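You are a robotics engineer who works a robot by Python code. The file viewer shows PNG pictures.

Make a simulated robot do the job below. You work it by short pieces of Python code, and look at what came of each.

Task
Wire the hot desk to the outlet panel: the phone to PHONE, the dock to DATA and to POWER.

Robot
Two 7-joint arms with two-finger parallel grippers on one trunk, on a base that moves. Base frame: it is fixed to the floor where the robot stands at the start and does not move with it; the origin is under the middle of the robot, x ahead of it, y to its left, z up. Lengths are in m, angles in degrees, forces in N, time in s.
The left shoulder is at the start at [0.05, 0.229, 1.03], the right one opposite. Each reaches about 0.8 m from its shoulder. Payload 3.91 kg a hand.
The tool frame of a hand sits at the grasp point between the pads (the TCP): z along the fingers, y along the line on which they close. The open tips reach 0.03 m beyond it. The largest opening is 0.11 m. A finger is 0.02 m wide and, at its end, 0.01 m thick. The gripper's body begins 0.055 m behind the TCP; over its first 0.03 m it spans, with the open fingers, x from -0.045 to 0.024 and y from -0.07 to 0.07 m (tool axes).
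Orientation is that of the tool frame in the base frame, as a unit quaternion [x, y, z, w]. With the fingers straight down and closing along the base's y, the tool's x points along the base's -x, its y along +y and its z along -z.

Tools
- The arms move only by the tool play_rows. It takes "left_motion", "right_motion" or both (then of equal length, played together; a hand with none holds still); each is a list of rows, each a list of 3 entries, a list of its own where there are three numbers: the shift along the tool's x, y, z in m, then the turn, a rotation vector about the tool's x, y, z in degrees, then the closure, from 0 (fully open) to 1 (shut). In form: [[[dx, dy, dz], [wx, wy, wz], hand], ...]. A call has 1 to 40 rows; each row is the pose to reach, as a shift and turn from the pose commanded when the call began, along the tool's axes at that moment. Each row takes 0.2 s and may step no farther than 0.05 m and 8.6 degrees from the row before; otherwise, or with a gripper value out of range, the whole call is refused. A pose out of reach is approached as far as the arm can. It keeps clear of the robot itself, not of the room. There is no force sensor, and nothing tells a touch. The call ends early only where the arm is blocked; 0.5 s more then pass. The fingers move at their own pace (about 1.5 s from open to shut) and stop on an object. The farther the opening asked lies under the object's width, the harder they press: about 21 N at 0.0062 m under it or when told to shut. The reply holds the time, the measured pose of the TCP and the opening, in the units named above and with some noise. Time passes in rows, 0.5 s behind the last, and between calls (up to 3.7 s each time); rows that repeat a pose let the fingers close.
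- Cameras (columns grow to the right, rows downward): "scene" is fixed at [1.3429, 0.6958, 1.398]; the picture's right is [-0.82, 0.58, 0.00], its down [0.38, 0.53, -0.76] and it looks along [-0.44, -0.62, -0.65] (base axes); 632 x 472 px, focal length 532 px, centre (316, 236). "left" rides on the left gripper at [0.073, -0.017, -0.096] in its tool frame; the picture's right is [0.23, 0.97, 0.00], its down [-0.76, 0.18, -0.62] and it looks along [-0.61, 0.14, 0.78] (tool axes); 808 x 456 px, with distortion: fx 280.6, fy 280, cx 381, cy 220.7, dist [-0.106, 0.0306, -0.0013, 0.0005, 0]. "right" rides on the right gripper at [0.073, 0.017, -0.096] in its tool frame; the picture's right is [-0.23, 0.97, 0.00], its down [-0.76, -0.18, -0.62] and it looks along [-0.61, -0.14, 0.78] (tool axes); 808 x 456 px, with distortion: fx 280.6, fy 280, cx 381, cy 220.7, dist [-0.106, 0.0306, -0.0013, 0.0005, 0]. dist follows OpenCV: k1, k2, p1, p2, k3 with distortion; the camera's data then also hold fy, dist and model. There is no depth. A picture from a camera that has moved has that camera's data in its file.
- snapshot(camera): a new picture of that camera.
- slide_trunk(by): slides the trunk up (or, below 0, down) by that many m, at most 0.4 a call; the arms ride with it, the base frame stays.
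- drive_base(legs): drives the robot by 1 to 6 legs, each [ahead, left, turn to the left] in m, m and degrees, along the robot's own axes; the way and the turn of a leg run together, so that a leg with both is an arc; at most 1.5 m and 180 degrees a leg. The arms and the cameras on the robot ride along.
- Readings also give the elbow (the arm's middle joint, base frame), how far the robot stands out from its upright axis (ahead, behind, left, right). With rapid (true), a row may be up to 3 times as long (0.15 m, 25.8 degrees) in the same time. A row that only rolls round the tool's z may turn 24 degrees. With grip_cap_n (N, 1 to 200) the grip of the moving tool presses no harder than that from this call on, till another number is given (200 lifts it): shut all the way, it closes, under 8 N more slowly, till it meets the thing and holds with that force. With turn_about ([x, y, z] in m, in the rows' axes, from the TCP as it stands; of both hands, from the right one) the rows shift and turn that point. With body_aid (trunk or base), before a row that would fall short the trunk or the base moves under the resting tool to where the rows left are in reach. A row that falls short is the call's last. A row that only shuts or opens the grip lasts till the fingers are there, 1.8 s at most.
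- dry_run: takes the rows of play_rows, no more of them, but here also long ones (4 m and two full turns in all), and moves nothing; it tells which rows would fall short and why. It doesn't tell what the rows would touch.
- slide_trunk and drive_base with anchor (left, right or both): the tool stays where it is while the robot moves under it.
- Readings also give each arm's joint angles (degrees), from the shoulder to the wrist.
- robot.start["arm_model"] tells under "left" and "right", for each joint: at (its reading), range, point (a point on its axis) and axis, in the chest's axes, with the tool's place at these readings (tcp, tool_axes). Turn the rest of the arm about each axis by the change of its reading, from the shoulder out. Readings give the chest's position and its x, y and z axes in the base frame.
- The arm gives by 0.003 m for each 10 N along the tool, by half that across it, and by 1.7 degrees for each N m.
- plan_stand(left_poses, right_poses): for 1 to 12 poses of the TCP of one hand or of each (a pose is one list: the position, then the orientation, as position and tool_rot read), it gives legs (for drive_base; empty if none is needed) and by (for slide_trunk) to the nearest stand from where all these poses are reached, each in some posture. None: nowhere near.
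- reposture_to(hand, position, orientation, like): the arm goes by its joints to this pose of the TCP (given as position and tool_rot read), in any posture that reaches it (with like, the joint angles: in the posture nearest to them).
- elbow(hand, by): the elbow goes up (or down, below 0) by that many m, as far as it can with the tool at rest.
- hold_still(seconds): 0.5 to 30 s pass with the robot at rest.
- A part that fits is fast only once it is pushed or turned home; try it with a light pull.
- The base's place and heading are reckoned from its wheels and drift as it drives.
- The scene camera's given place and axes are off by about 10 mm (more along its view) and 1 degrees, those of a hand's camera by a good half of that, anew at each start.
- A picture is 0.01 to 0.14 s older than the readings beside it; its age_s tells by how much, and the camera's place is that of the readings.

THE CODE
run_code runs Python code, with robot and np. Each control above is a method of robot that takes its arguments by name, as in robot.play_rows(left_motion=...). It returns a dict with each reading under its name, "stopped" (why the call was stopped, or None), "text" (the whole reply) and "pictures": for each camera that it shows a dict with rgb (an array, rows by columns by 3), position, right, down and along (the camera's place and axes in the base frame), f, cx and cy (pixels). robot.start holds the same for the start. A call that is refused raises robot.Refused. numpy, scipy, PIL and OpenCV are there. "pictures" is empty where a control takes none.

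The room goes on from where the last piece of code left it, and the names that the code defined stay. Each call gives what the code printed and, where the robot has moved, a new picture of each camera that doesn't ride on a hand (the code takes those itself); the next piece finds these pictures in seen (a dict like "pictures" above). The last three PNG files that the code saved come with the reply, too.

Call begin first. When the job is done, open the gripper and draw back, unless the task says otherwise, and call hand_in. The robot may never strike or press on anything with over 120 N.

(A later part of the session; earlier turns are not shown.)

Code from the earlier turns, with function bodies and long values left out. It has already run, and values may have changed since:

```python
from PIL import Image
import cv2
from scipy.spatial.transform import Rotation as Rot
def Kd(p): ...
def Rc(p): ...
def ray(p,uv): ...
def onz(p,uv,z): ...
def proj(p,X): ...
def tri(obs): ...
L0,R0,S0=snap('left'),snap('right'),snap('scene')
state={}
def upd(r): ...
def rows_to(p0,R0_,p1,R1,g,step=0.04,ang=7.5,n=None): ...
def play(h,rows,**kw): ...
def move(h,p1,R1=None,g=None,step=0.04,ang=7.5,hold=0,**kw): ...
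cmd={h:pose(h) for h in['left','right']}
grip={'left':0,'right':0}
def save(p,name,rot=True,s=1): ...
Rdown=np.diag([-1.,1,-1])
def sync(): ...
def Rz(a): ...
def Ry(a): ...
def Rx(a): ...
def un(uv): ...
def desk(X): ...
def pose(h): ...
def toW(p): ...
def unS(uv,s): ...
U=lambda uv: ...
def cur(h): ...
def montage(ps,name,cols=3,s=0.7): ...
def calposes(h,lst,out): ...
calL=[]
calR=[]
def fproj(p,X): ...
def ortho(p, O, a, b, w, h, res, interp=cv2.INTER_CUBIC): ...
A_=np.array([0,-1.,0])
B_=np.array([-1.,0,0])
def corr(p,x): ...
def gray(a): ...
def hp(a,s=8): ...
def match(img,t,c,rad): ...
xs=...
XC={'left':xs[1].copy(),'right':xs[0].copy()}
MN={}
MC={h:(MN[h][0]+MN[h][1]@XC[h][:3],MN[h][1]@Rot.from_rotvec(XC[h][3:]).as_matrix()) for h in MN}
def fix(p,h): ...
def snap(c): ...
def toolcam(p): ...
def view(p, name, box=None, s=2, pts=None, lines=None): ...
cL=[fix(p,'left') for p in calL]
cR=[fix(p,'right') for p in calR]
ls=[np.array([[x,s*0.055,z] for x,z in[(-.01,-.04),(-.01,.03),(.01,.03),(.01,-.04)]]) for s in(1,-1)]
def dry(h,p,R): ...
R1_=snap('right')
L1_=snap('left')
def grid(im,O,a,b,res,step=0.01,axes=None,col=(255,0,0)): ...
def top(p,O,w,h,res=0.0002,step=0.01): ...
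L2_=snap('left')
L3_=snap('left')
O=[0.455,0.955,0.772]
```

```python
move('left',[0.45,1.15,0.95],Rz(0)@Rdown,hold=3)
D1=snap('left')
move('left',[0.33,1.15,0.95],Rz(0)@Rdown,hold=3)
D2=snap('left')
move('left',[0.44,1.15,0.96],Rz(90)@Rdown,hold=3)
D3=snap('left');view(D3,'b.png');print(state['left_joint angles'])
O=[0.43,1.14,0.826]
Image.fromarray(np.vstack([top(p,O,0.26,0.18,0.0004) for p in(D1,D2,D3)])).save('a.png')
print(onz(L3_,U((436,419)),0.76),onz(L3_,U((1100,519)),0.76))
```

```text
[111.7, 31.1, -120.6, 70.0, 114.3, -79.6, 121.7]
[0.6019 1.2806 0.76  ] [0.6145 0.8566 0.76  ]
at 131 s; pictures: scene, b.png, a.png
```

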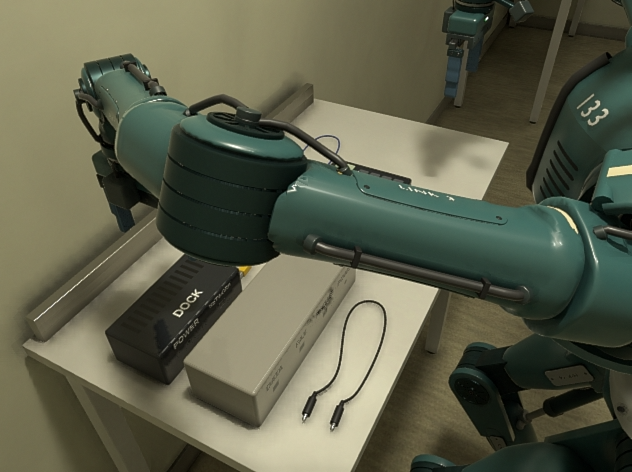

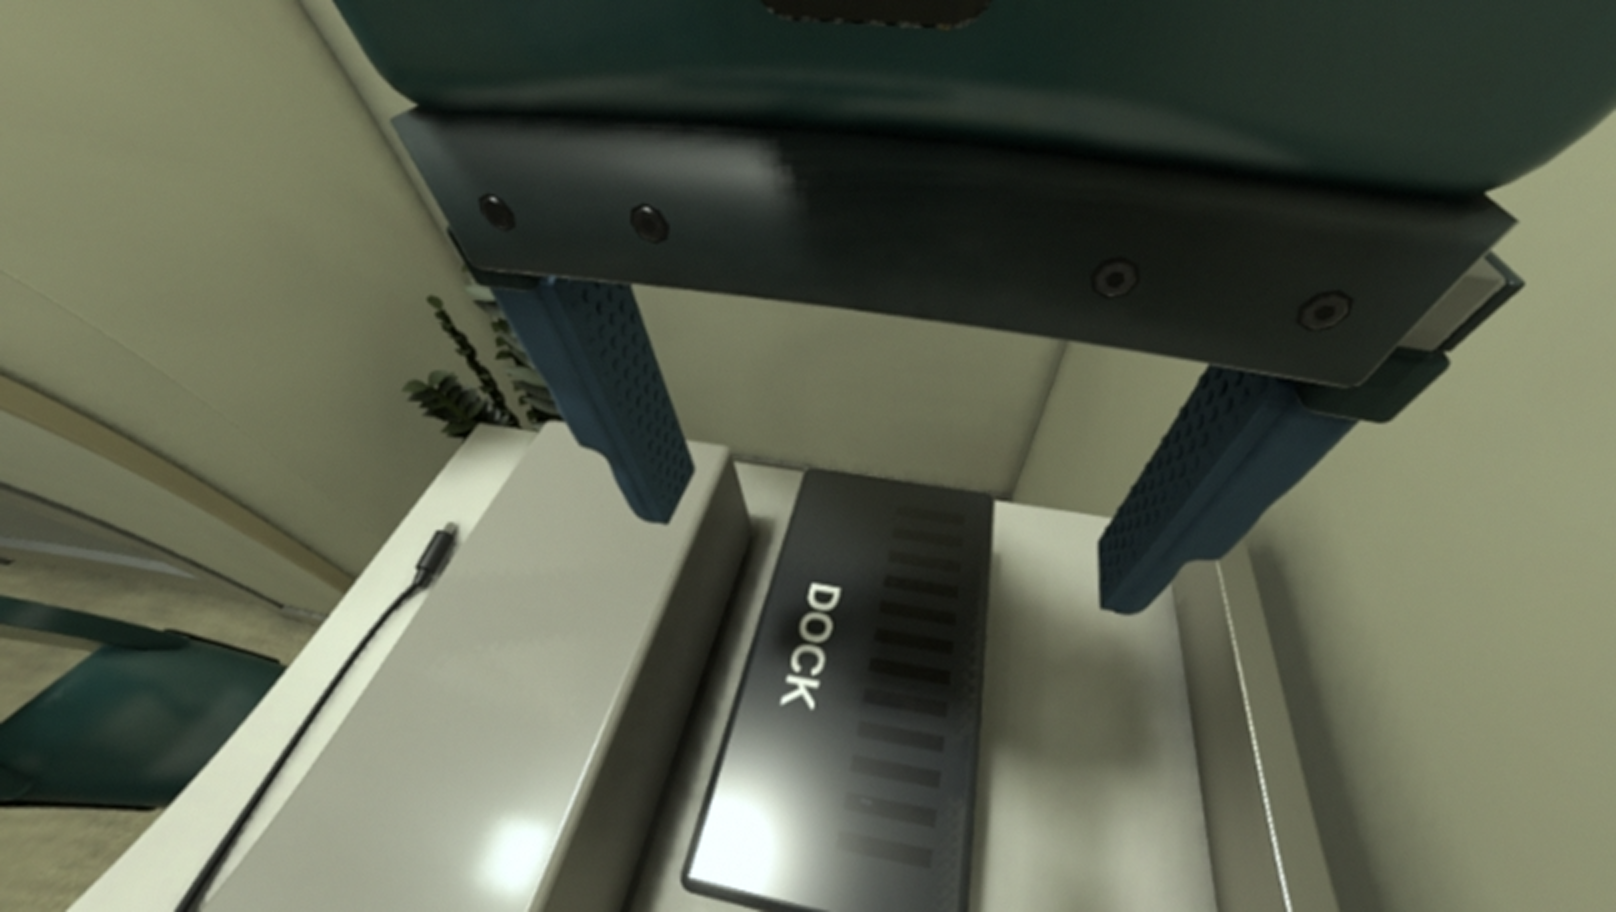

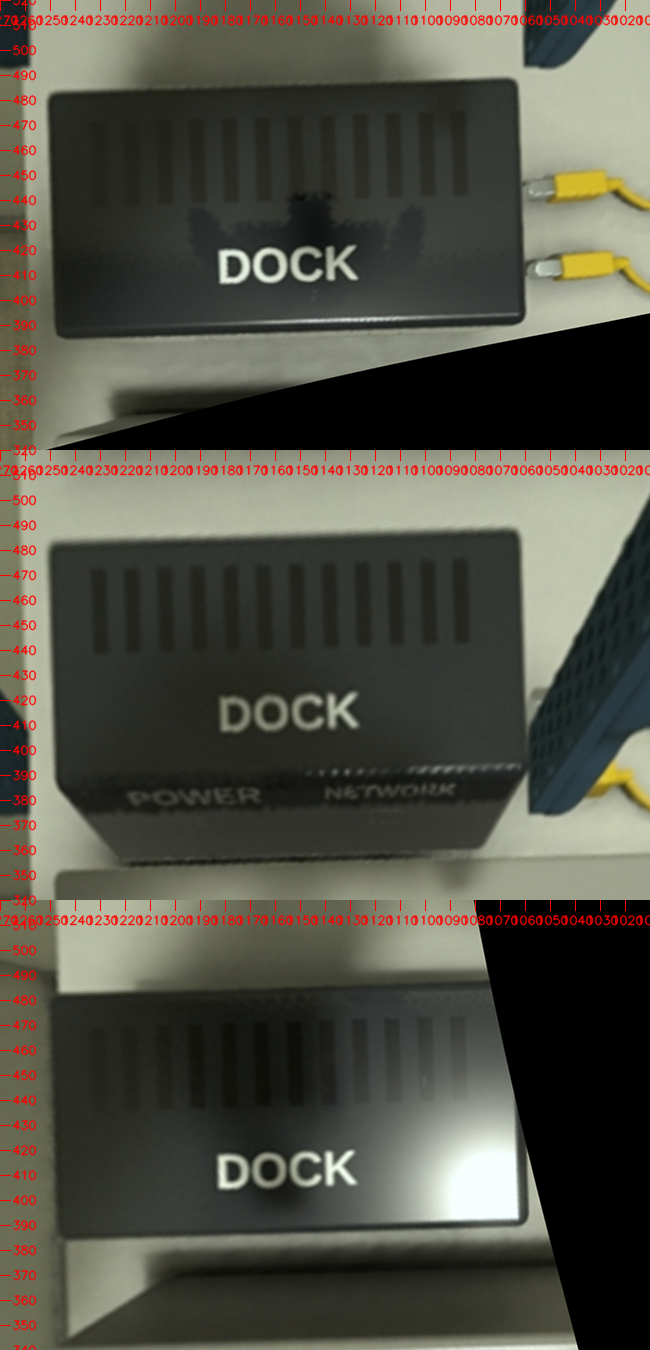

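```python
dock0=np.array([0.4367,1.1555]);dyaw=1.8
Rd=Rz(90+dyaw)@Rdown
move('left',[0.4367,1.1555,0.87],Rd,hold=3)
G0=snap('left');print(G0['tool'][0])
i0=view(G0,None,(150,100,750,456),1.5)
move('left',[0.4367,1.1555,0.828],Rd,step=0.012,hold=3)
G1=snap('left');print(G1['tool'][0])
i1=view(G1,None,(150,100,750,456),1.5)
Image.fromarray(np.vstack([i0,i1])).save('a.png')
```

```text
[0.4385 1.1555 0.8708]
[0.4396 1.1567 0.8289]
at 134 s; pictures: scene, a.png
```

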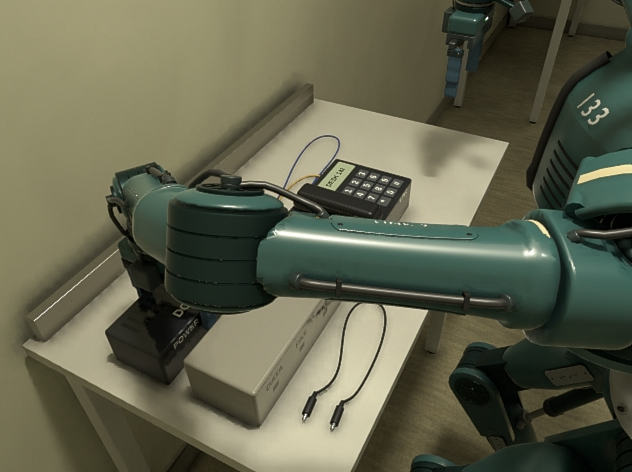

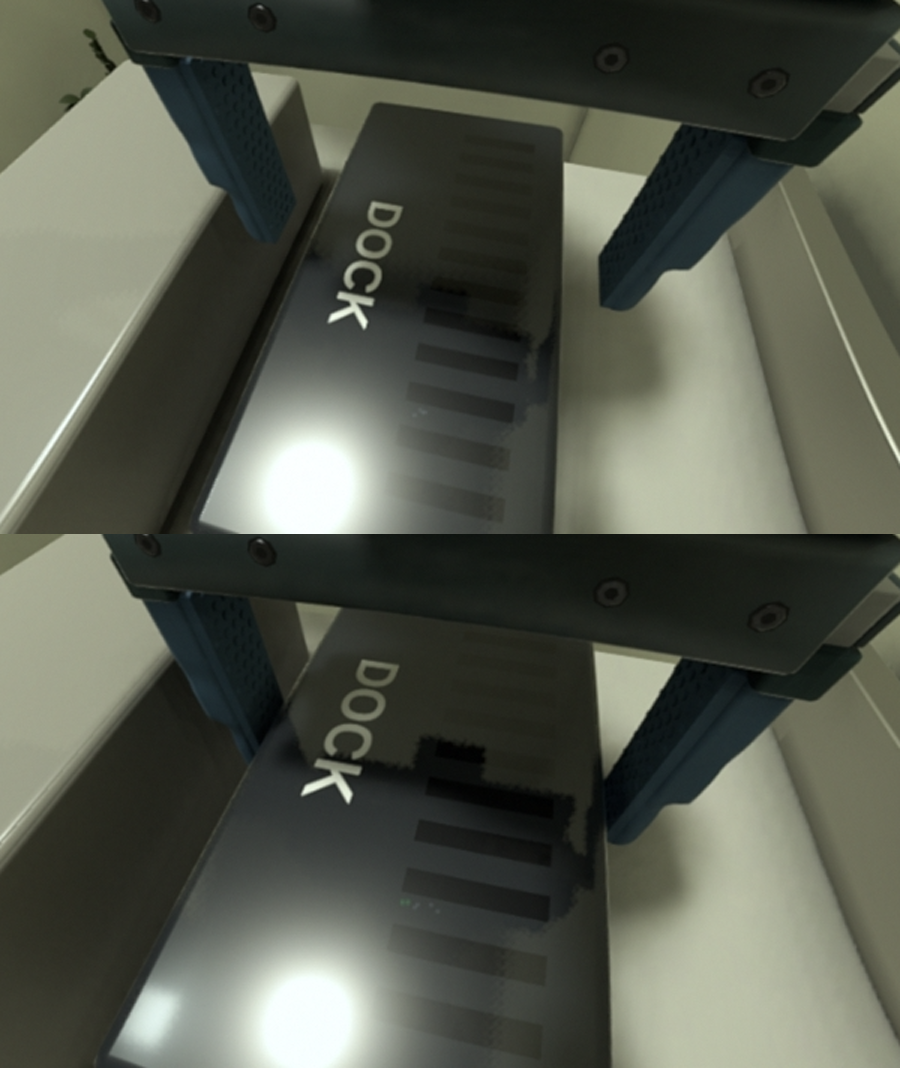

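```python
import time
def meas(h,n=4):
    qs=[snap(h) for i in range(n)]
    ps=np.array([q['tool'][0] for q in qs]);R=Rot.from_matrix([q['tool'][1] for q in qs]).mean().as_matrix()
    q=dict(qs[-1]);p=ps.mean(0)
    q['tool']=(p,R);q['position']=p+R@MC[h][0];q['right'],q['down'],q['along']=(R@MC[h][1]).T
    q['rgb']=np.round(np.mean([a['rgb'].astype(float) for a in qs],0)).astype(np.uint8)
    q['sd']=ps.std(0)
    return q
def resync(h,n=4):
    q=meas(h,n);cmd[h]=q['tool'];return q
t=time.time();q=resync('left');print(q['tool'],q['sd'],time.time()-t)
move('left',[0.4367,1.1555,0.828],Rd,hold=1)
def gr(h,g,n=3,**kw):
    r=play(h,[[[0,0,0],[0,0,0],float(g)]]*n,**kw);grip[h]=g;print('width',state[h+'_grip_width']);return r
gr('left',1,6,grip_cap_n=25)
G2=meas('left');print(G2['tool'][0]);S1=snap('scene')
move('left',[0.4407,1.1556,0.828],Rd,step=0.001,hold=2)
G3=meas('left');print(G3['tool'][0],state['left_grip_width']);S2=snap('scene')
Image.fromarray(np.vstack([view(G,None,(100,100,750,456),1.5) for G in(G2,G3)])).save('a.png')
Image.fromarray(np.hstack([cv2.resize(S['rgb'][300:400,90:210],None,fx=6,fy=6,interpolation=cv2.INTER_CUBIC) for S in(S0,S2)])).save('b.png')
```

```text
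(array([0.4396, 1.1567, 0.8289]), array([[ 0.0311, -0.9995, -0.004 ],
       [-0.9995, -0.0312,  0.0008],
       [-0.001 ,  0.0039, -1.    ]])) [0. 0. 0.] 6.759547233581543
width 0.1001
[0.4355 1.153  0.8258]
[0.4365 1.153  0.827 ] 0.1001
at 138 s; pictures: scene, a.png, b.png
```

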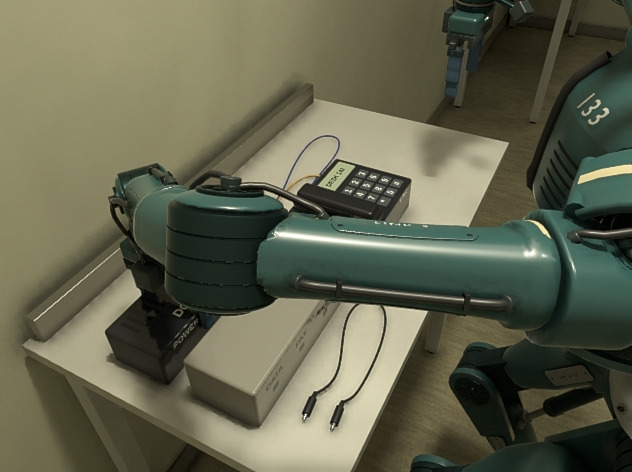

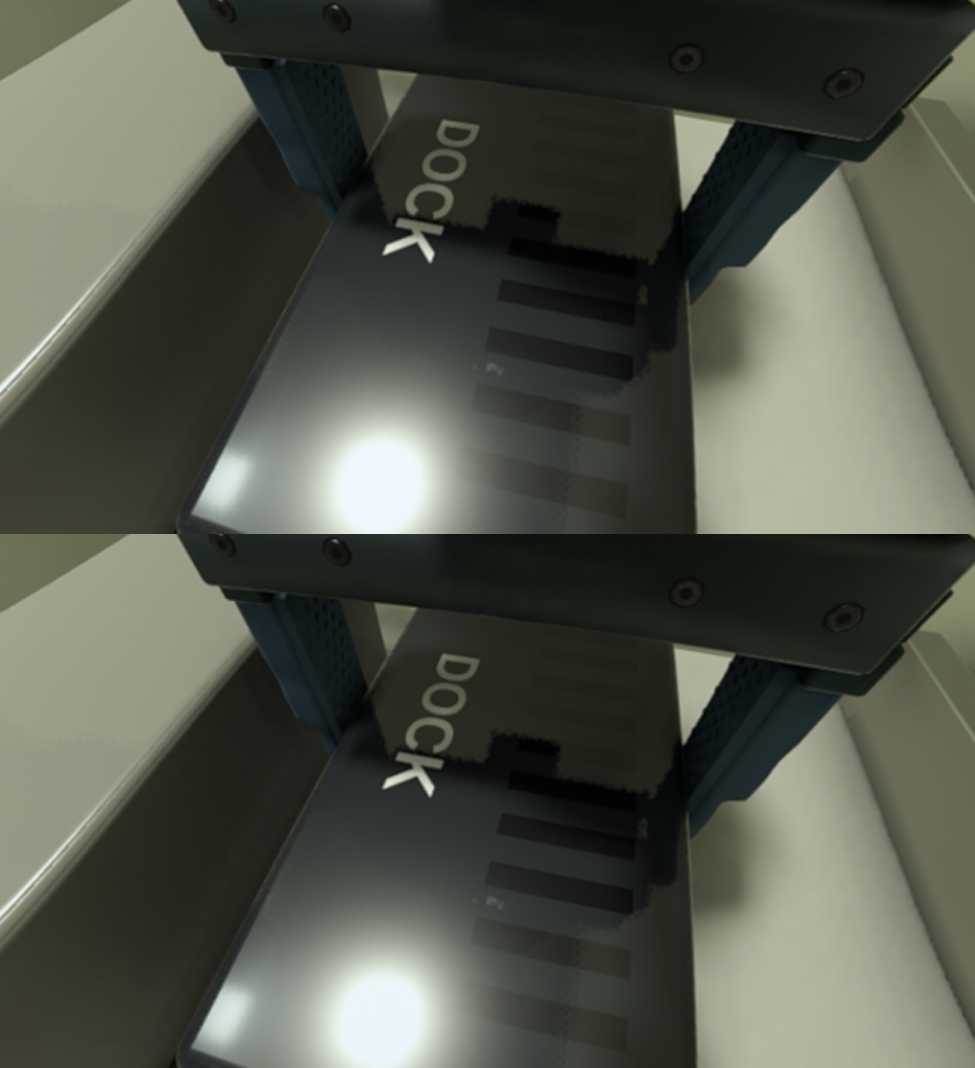

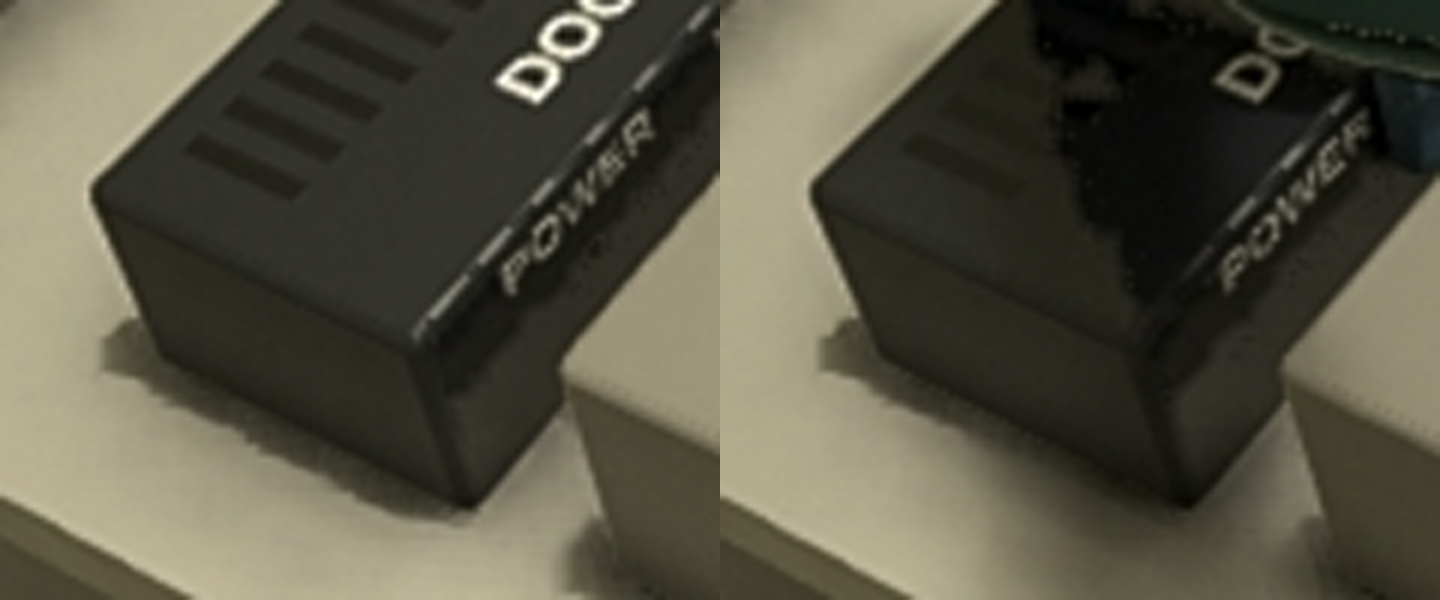

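```python
def shift(a,b,box):
    x0,y0,x1,y1=box
    A=np.log(gray(a['rgb'])[y0:y1,x0:x1]+10);B=np.log(gray(b['rgb'])[y0:y1,x0:x1]+10)
    M=np.eye(2,3,dtype=np.float32)
    cc,M=cv2.findTransformECC(A,B,M,cv2.MOTION_TRANSLATION,(3,200,1e-7),None,3)
    return M[:,2],round(cc,3)
for n,box in dict(dockBL=(98,320,122,345),dockFL=(155,370,180,392),panel=(245,410,275,435),table=(15,335,40,360)).items():
    print(n,shift(S0,S1,box),shift(S0,S2,box),shift(S1,S2,box))
print('hand cam: dock',shift(G2,G3,(807-470,455-400,807-330,455-170)),'panel edge',shift(G2,G3,(807-250,455-350,807-110,455-210)),'rail',shift(G2,G3,(807-760,455-400,807-660,455-260)))
```

```text
dockBL (array([0.6672, 0.4534], dtype=float32), 0.796) (array([-0.1228, -0.2227], dtype=float32), 0.892) (array([-0.7847, -0.6883], dtype=float32), 0.999)
dockFL (array([0.4901, 0.7648], dtype=float32), 0.949) (array([-0.5754,  0.461 ], dtype=float32), 0.952) (array([-0.881 , -0.5645], dtype=float32), 0.997)
panel (array([-0.5992,  0.2831], dtype=float32), 0.925) (array([-1.7977,  0.7431], dtype=float32), 0.662) (array([-0.6422,  0.2724], dtype=float32), 0.866)
table (array([-0.0359,  0.0171], dtype=float32), 0.992) (array([-0.0762,  0.0015], dtype=float32), 0.991) (array([-0.0249, -0.0244], dtype=float32), 0.993)
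hand cam: dock (array([0.0195, 0.0435], dtype=float32), 0.999) panel edge (array([-16.1799,  24.8556], dtype=float32), 0.993) rail (array([-1.1982, -8.3584], dtype=float32), 0.999)
at 138 s; pictures: none, as the robot has not moved
```

```python
nrm=Rz(dyaw)@np.array([1.,0,0])
p=cmd['left'][0]
move('left',p+nrm*0.012+[0,0,0.002],Rd,step=0.002,hold=2)
print(pose('left')[0],cmd['left'][0],state['left_grip_width'])
S3=snap('scene');print(shift(S2,S3,(92,315,126,350)))
```

```text
[0.4508 1.1557 0.8264] [0.4527 1.156  0.83  ] 0.1
(array([-7.1537, -3.8478], dtype=float32), 0.975)
at 140 s; pictures: scene
```

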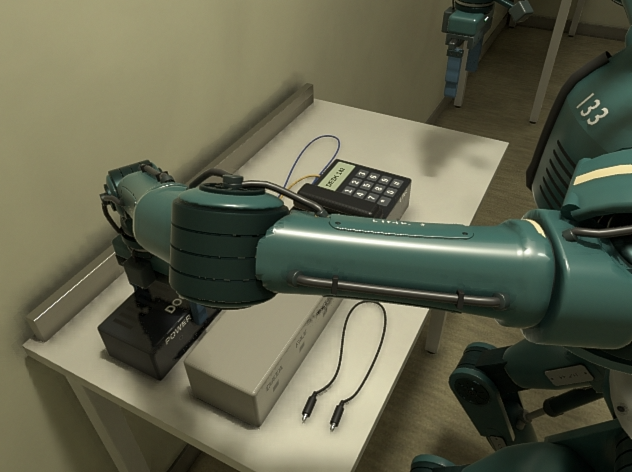

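```python
p=cmd['left'][0]
move('left',p+nrm*0.0285,Rd,step=0.003,hold=2)
print(pose('left')[0],cmd['left'][0],state['left_grip_width'])
gr('left',0,2)
move('left',cmd['left'][0]+[0,0,0.09],Rd,step=0.015)
move('left',[0.48,1.155,0.95],Rdown,hold=3)
def meas(h,n=3):
    qs=[]
    for i in range(n):
        if i: upd(robot.hold_still(seconds=0.5))
        qs.append(snap(h))
    ps=np.array([q['tool'][0] for q in qs]);R=Rot.from_matrix([q['tool'][1] for q in qs]).mean().as_matrix()
    q=dict(qs[-1]);p=ps.mean(0)
    q['tool']=(p,R);q['position']=p+R@MC[h][0];q['right'],q['down'],q['along']=(R@MC[h][1]).T
    q['rgb']=np.round(np.mean([a['rgb'].astype(float) for a in qs],0)).astype(np.uint8)
    q['sd']=ps.std(0)
    return q
D1=meas('left',4);print(D1['tool'][0],D1['sd']);cmd['left']=D1['tool']
move('left',[0.40,1.155,0.88],Rdown,hold=3)
D2=meas('left');print(D2['tool'][0],D2['sd'])
O=[0.46,1.14,0.826]
Image.fromarray(np.vstack([top(p,O,0.26,0.22,0.0004,0.02) for p in(D1,D2)])).save('a.png')
view(D2,'b.png')
```

```text
[0.4801 1.1557 0.8272] [0.4812 1.1569 0.83  ] 0.1
width 0.1098
[0.4757 1.1538 0.9479] [0.     0.     0.0001]
[0.4004 1.1544 0.8819] [0.0001 0.0001 0.0001]
at 153 s; pictures: scene, a.png, b.png
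```

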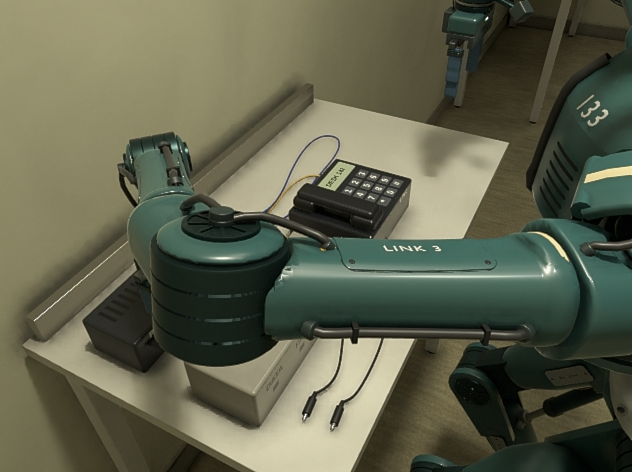

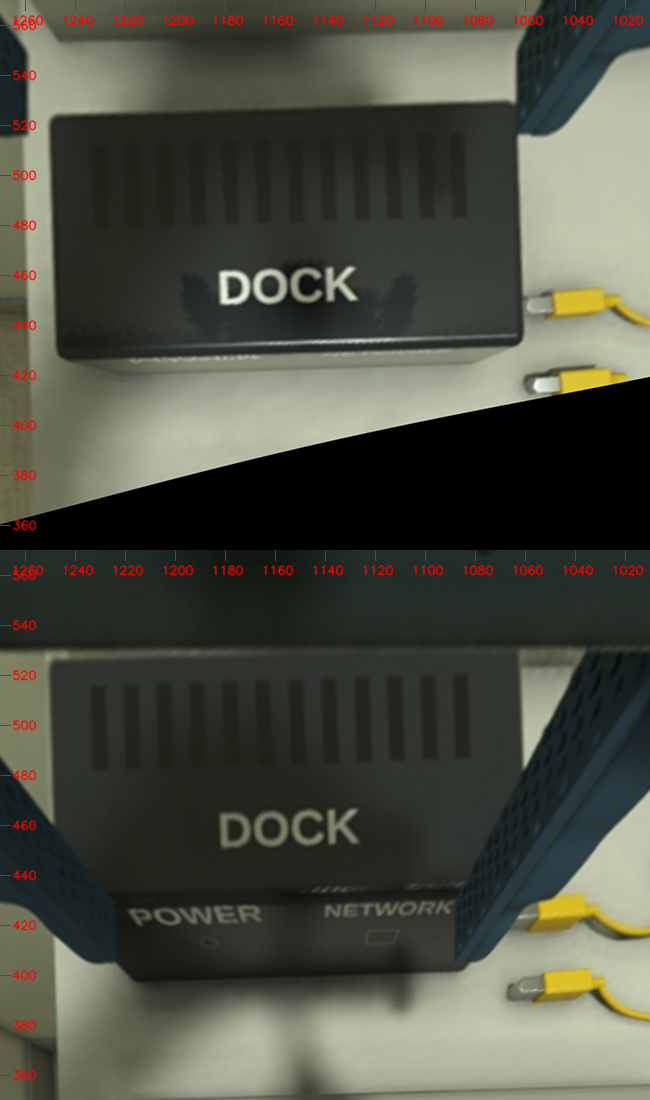

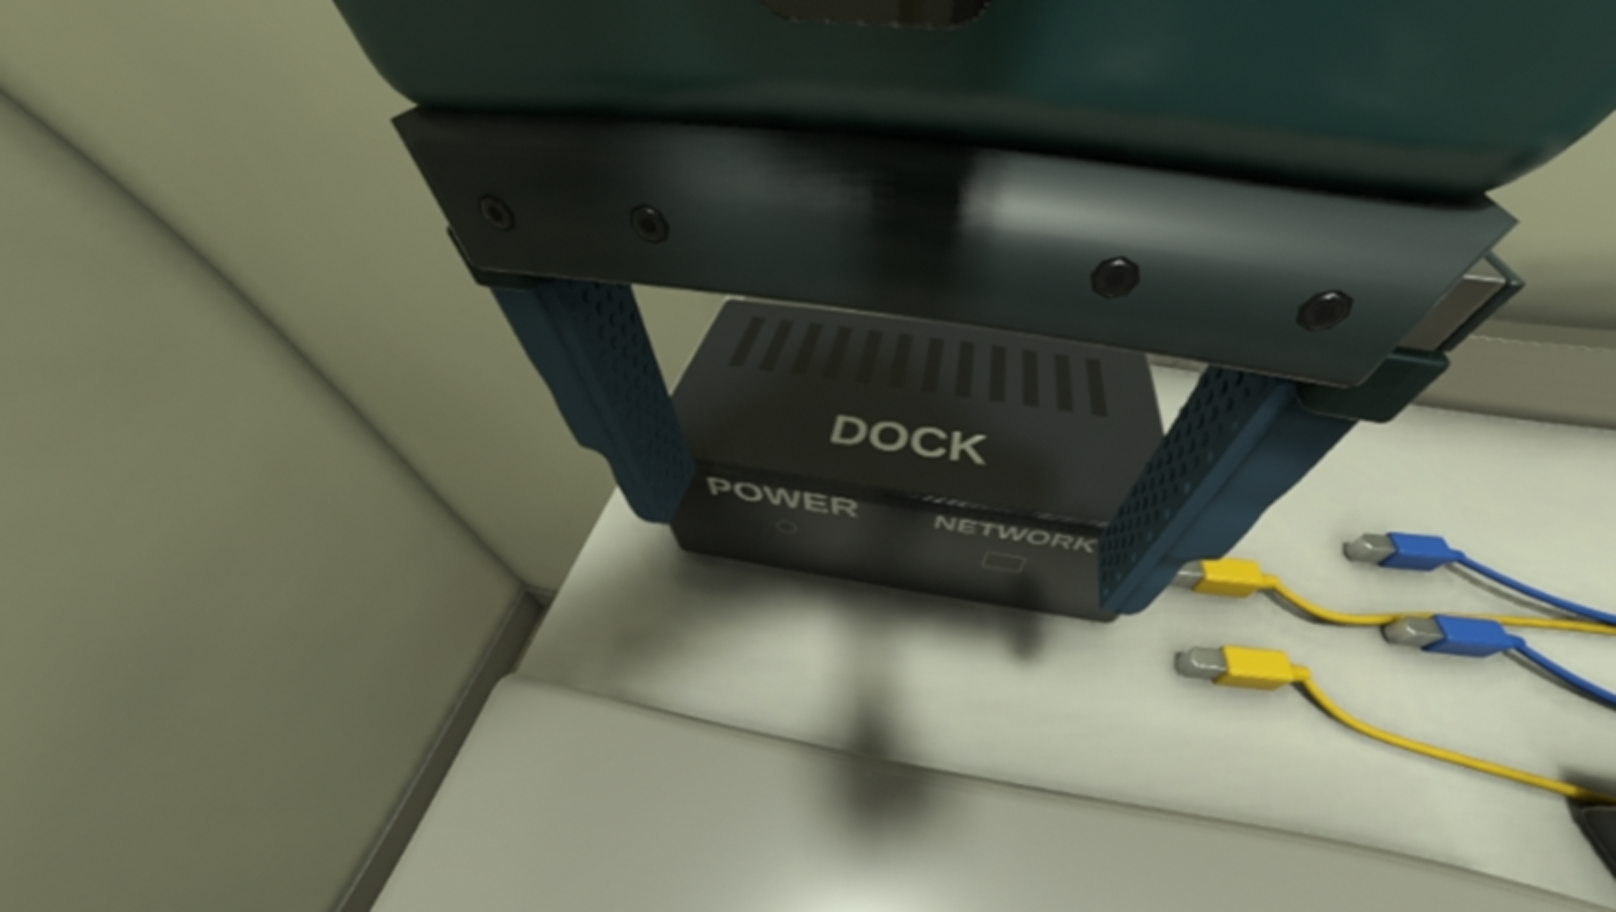

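```python
def face(p,O,yaw,w,h,res=0.0001,gain=1,step=0.005):
    a=Rz(yaw)@np.array([0,-1.,0]);b=np.array([0,0,-1.])
    im=ortho(p,O,a,b,w,h,res)
    im=np.clip(im.astype(float)*gain,0,255).astype(np.uint8)
    return grid(im,O,a,b,res,step)
move('left',[0.385,1.12,0.875],Ry(-12)@Rdown,hold=3)
D3=meas('left',3)
move('left',[0.39,1.0,0.885],Ry(-15)@Rdown,hold=3)
P1=meas('left',2)
move('left',[0.43,1.0,0.86],Ry(-15)@Rdown,hold=3)
P2=meas('left',2)
O=[0.4295,1.154,0.80]
Image.fromarray(np.vstack([face(p,O,1.8,0.16,0.05,0.0001,2.2,0.01) for p in(D2,D3)])).save('a.png')
Image.fromarray(np.vstack([view(P1,None,(330,230,630,400),5),view(P2,None,(330,230,630,400),5)])).save('b.png')
```

```text
at 158 s; pictures: scene, a.png, b.png
```

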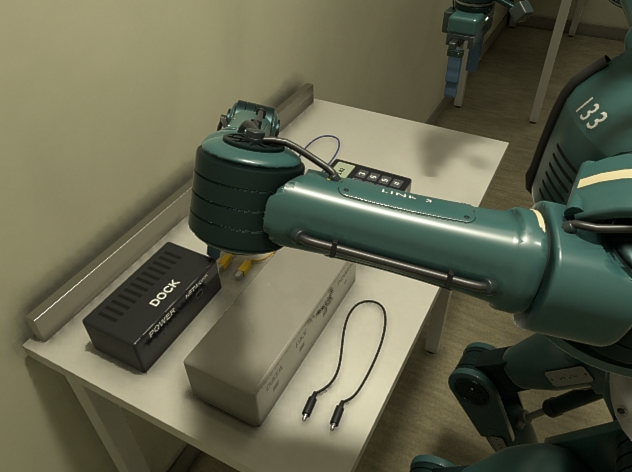

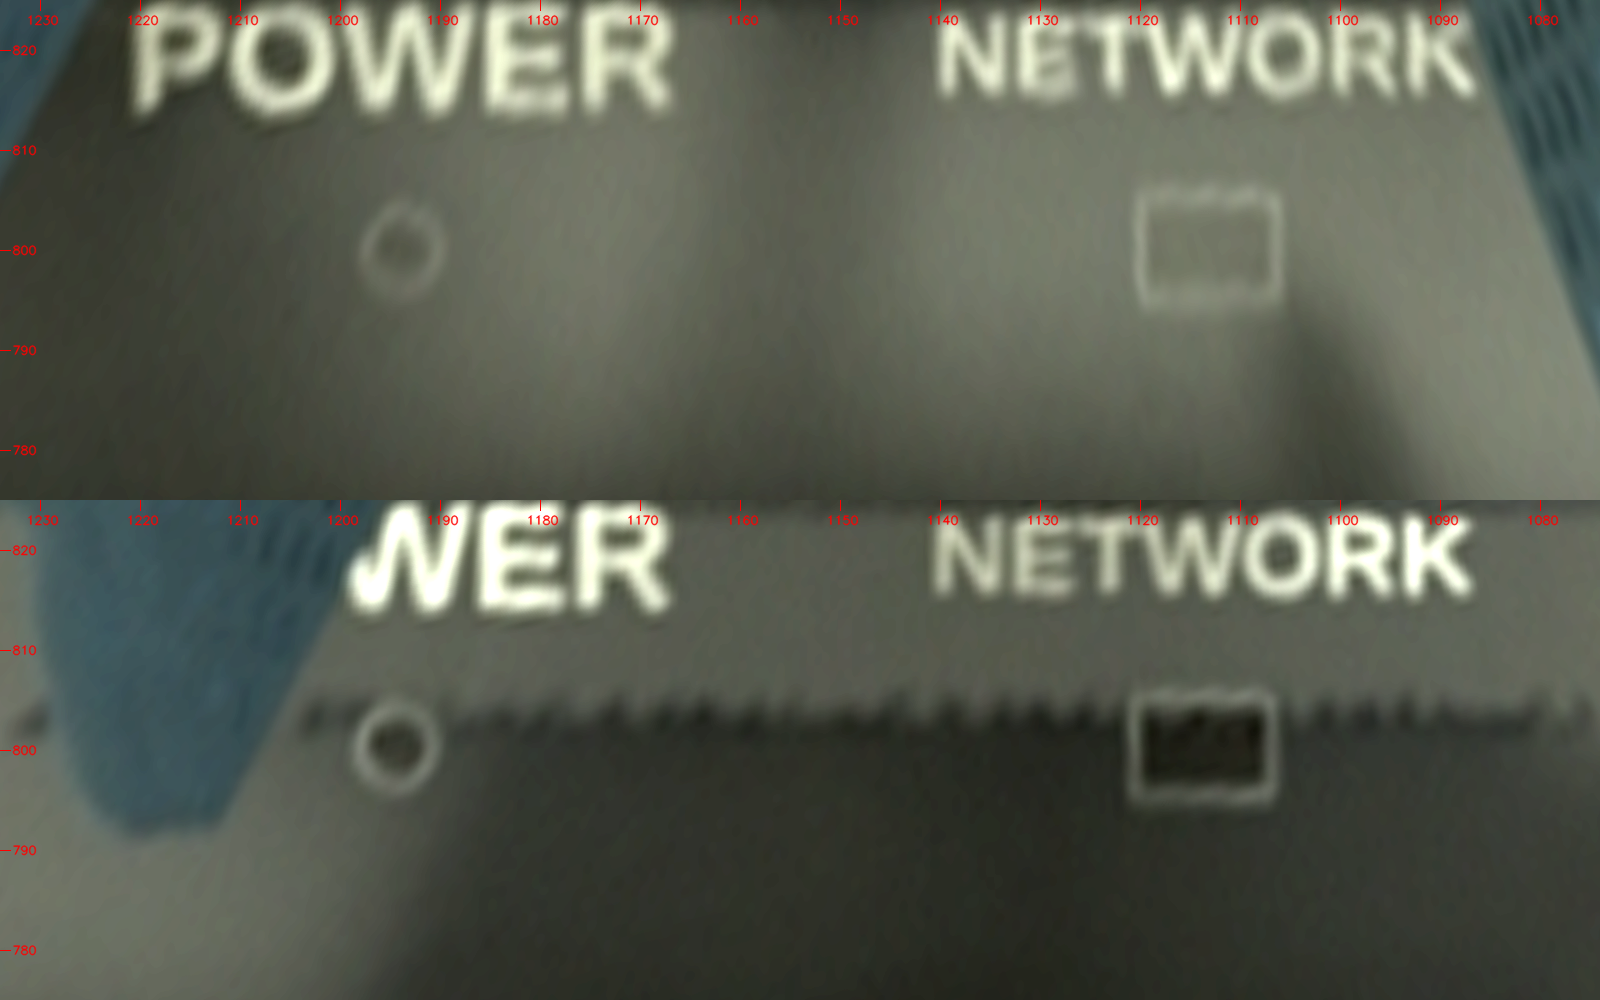

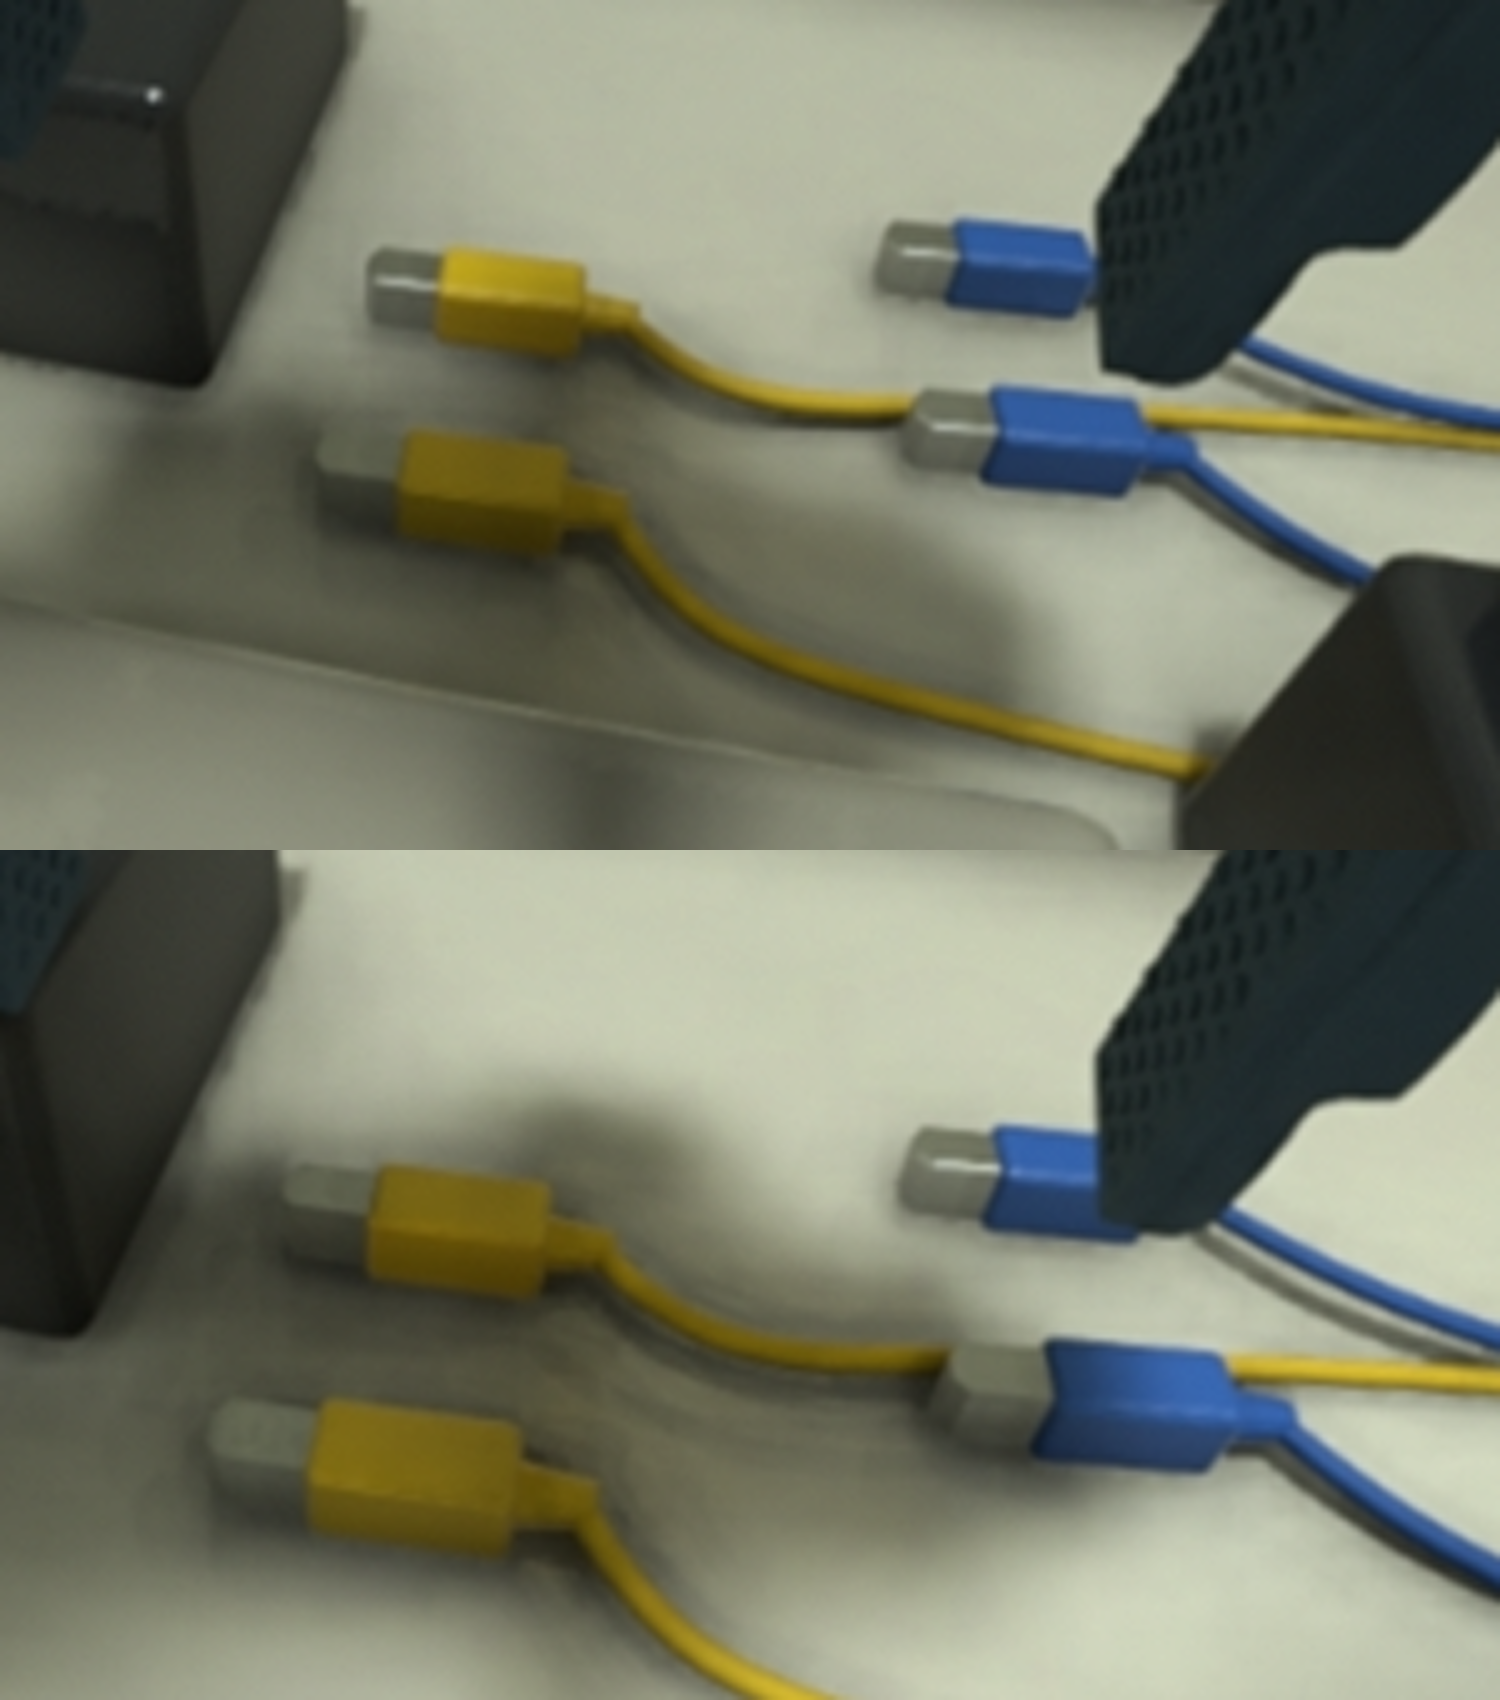

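```python
def boxpts(c,R,d):
    s=np.array([[i,j,k] for i in(-1,1) for j in(-1,1) for k in(-1,1)])*np.array(d)/2
    return np.array(c)+s@R.T
EDG=[(a,b) for a in range(8) for b in range(a+1,8) if bin(a^b).count('1')==1]
def boxlines(c,R,d):
    P=boxpts(c,R,d);return [P[[a,b]] for a,b in EDG]
def colmap(p,col):
    a=p['rgb'].astype(float)
    if col=='y': return (a[...,0]-a[...,2])/(a[...,0]+a[...,2]+20)
    return (a[...,2]-a[...,0])/(a[...,0]+a[...,2]+20)
def crop_at(p,X,w,h,s,lines=None,pts=None,gain=1):
    u=np.array([807,455])-fproj(p,np.array(X,float));x0=int(np.clip(u[0]-w/2,0,808-w));y0=int(np.clip(u[1]-h/2,0,456-h))
    if gain!=1: p=dict(p);p['rgb']=np.clip(p['rgb']*float(gain),0,255).astype(np.uint8)
    return view(p,None,(x0,y0,x0+w,y0+h),s,pts,lines)
ims=[]
for H,Ht in((0.011,0.008),(0.015,0.0117)):
    row=[]
    for p in(L2_,L1_,P1,P2):
        R=Rz(94.5);c=np.array([0.4228,1.0098,0.759+H/2])
        ls=boxlines(c,R,(0.026,0.012,H))+boxlines(c+R@[0.0195,0,0],R,(0.013,0.008,Ht))
        row.append(crop_at(p,c,80,80,6,ls))
    ims.append(np.hstack(row))
Image.fromarray(np.vstack(ims)).save('a.png')
print([ (p['position']) for p in (L2_,L1_,P1,P2)])
```

```text
[array([0.4585, 0.974 , 0.9753]), array([0.4571, 0.8907, 0.9552]), array([0.2946, 0.9916, 0.9568]), array([0.3317, 0.99  , 0.9329])]
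at 158 s; pictures: a.png
```

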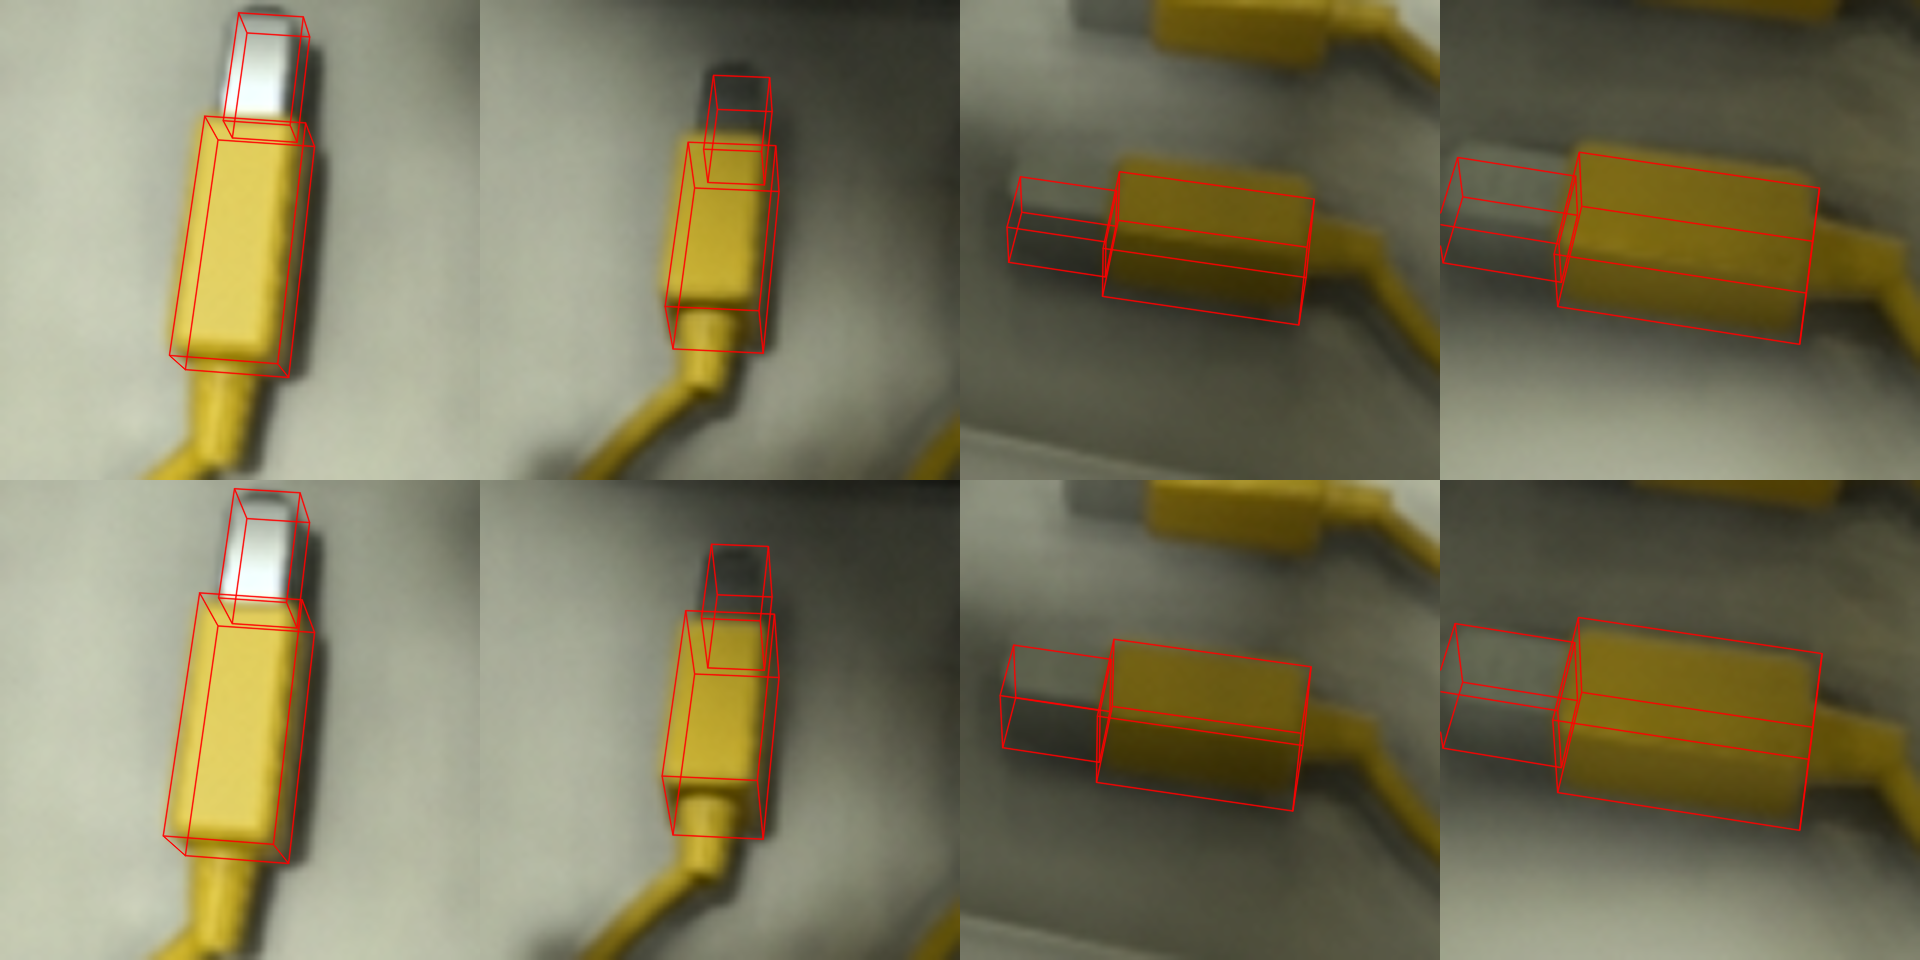

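```python
def Rtool(z,x):
    z=np.array(z,float);z/=np.linalg.norm(z);x=np.array(x,float);x-=z*(x@z);x/=np.linalg.norm(x);return np.c_[x,np.cross(z,x),z]
def dry1(h,p,R):
    p0,R0=cmd[h]
    rows=rows_to(p0,R0,np.array(p,float),R,grip[h],step=0.05,ang=8)
    return robot.dry_run(**{h+'_motion':rows})['text']
print(cmd['right'])
for nm,x in (('camera up',[0,0,1]),('camera to robot',[-1,0,0]),('camera to wall',[1,0,0])):
    R=Rtool([0,1,0],x)
    print(nm,dry1('right',[0.38,0.86,1.0],R))
print(dry1('left',[0.38,1.0,1.03],Rz(-90)@Rdown))
```

```text
(array([0.22, 0.58, 1.  ]), array([[-1.,  0.,  0.],
       [ 0.,  1.,  0.],
       [ 0.,  0., -1.]]))
camera up every row is in reach
camera to robot every row is in reach
camera to wall every row is in reach
every row is in reach
at 158 s; pictures: scene
```

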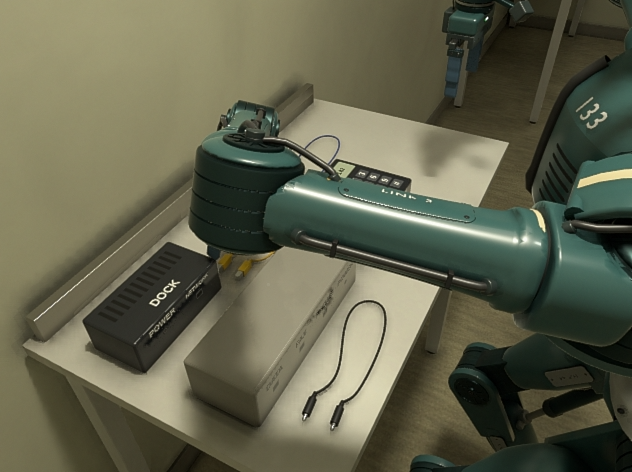

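```python
def goto(h,p,R=None,g=None,step=0.04,ang=7.5,it=2,tol=0.0004,**kw):
    p=np.array(p,float)
    if R is None: R=cmd[h][1]
    move(h,p,R,g,step,ang,hold=2,**kw)
    for i in range(it+1):
        q=snap(h);e=np.linalg.norm(q['tool'][0]-p);ea=np.degrees(Rot.from_matrix(q['tool'][1].T@R).magnitude())
        if (e<tol and ea<0.15) or i==it or e>0.012: break
        cmd[h]=q['tool'];move(h,p,R,hold=2)
    print(h,'at',q['tool'][0],'err mm %.2f deg %.2f'%(e*1000,ea))
    return q
def gw(w): return 1-w/0.11
BODY=(0.026,0.012,0.014);TIP=(0.013,0.008,0.0117)
def pluglines(c,R,side=True):
    b=BODY if side else (BODY[0],BODY[2],BODY[1]);t=TIP if side else (TIP[0],TIP[2],TIP[1])
    return boxlines(c,R,b)+boxlines(np.array(c)+R@[0.0195,0,0],R,t)
def padlines(q,w):
    p,R=q['tool'];return [p+np.array([[x,s*w/2,z] for x,z in[(-.01,-.02),(-.01,.029),(.01,.029),(.01,-.02)]])@R.T for s in(1,-1)]
move('left',[0.43,1.0,0.90],Ry(-15)@Rdown)
pc=np.array([0.4225,1.0098,0.767]);pyaw=94.5
Rg=Rz(pyaw)@Rdown;ax=Rz(pyaw)@np.array([1.,0,0])
pg=pc-0.003*ax;pg[2]=0.7915
q=goto('left',pg+[0,0,0.09],Rg,gw(0.032))
q=goto('left',pg+[0,0,0.03],Rg,step=0.02)
print(state['left_grip_width'])
Image.fromarray(np.hstack([crop_at(q,pc,160,160,5),crop_at(q,pc,160,160,5,pluglines(pc,Rz(pyaw)))])).save('a.png');view(q,'b.png')
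```

```text
left at [0.4244 1.0066 0.883 ] err mm 2.20 deg 0.35
left at [0.4223 1.005  0.8202] err mm 2.26 deg 0.26
0.0325
at 167 s; pictures: scene, a.png, b.png
```

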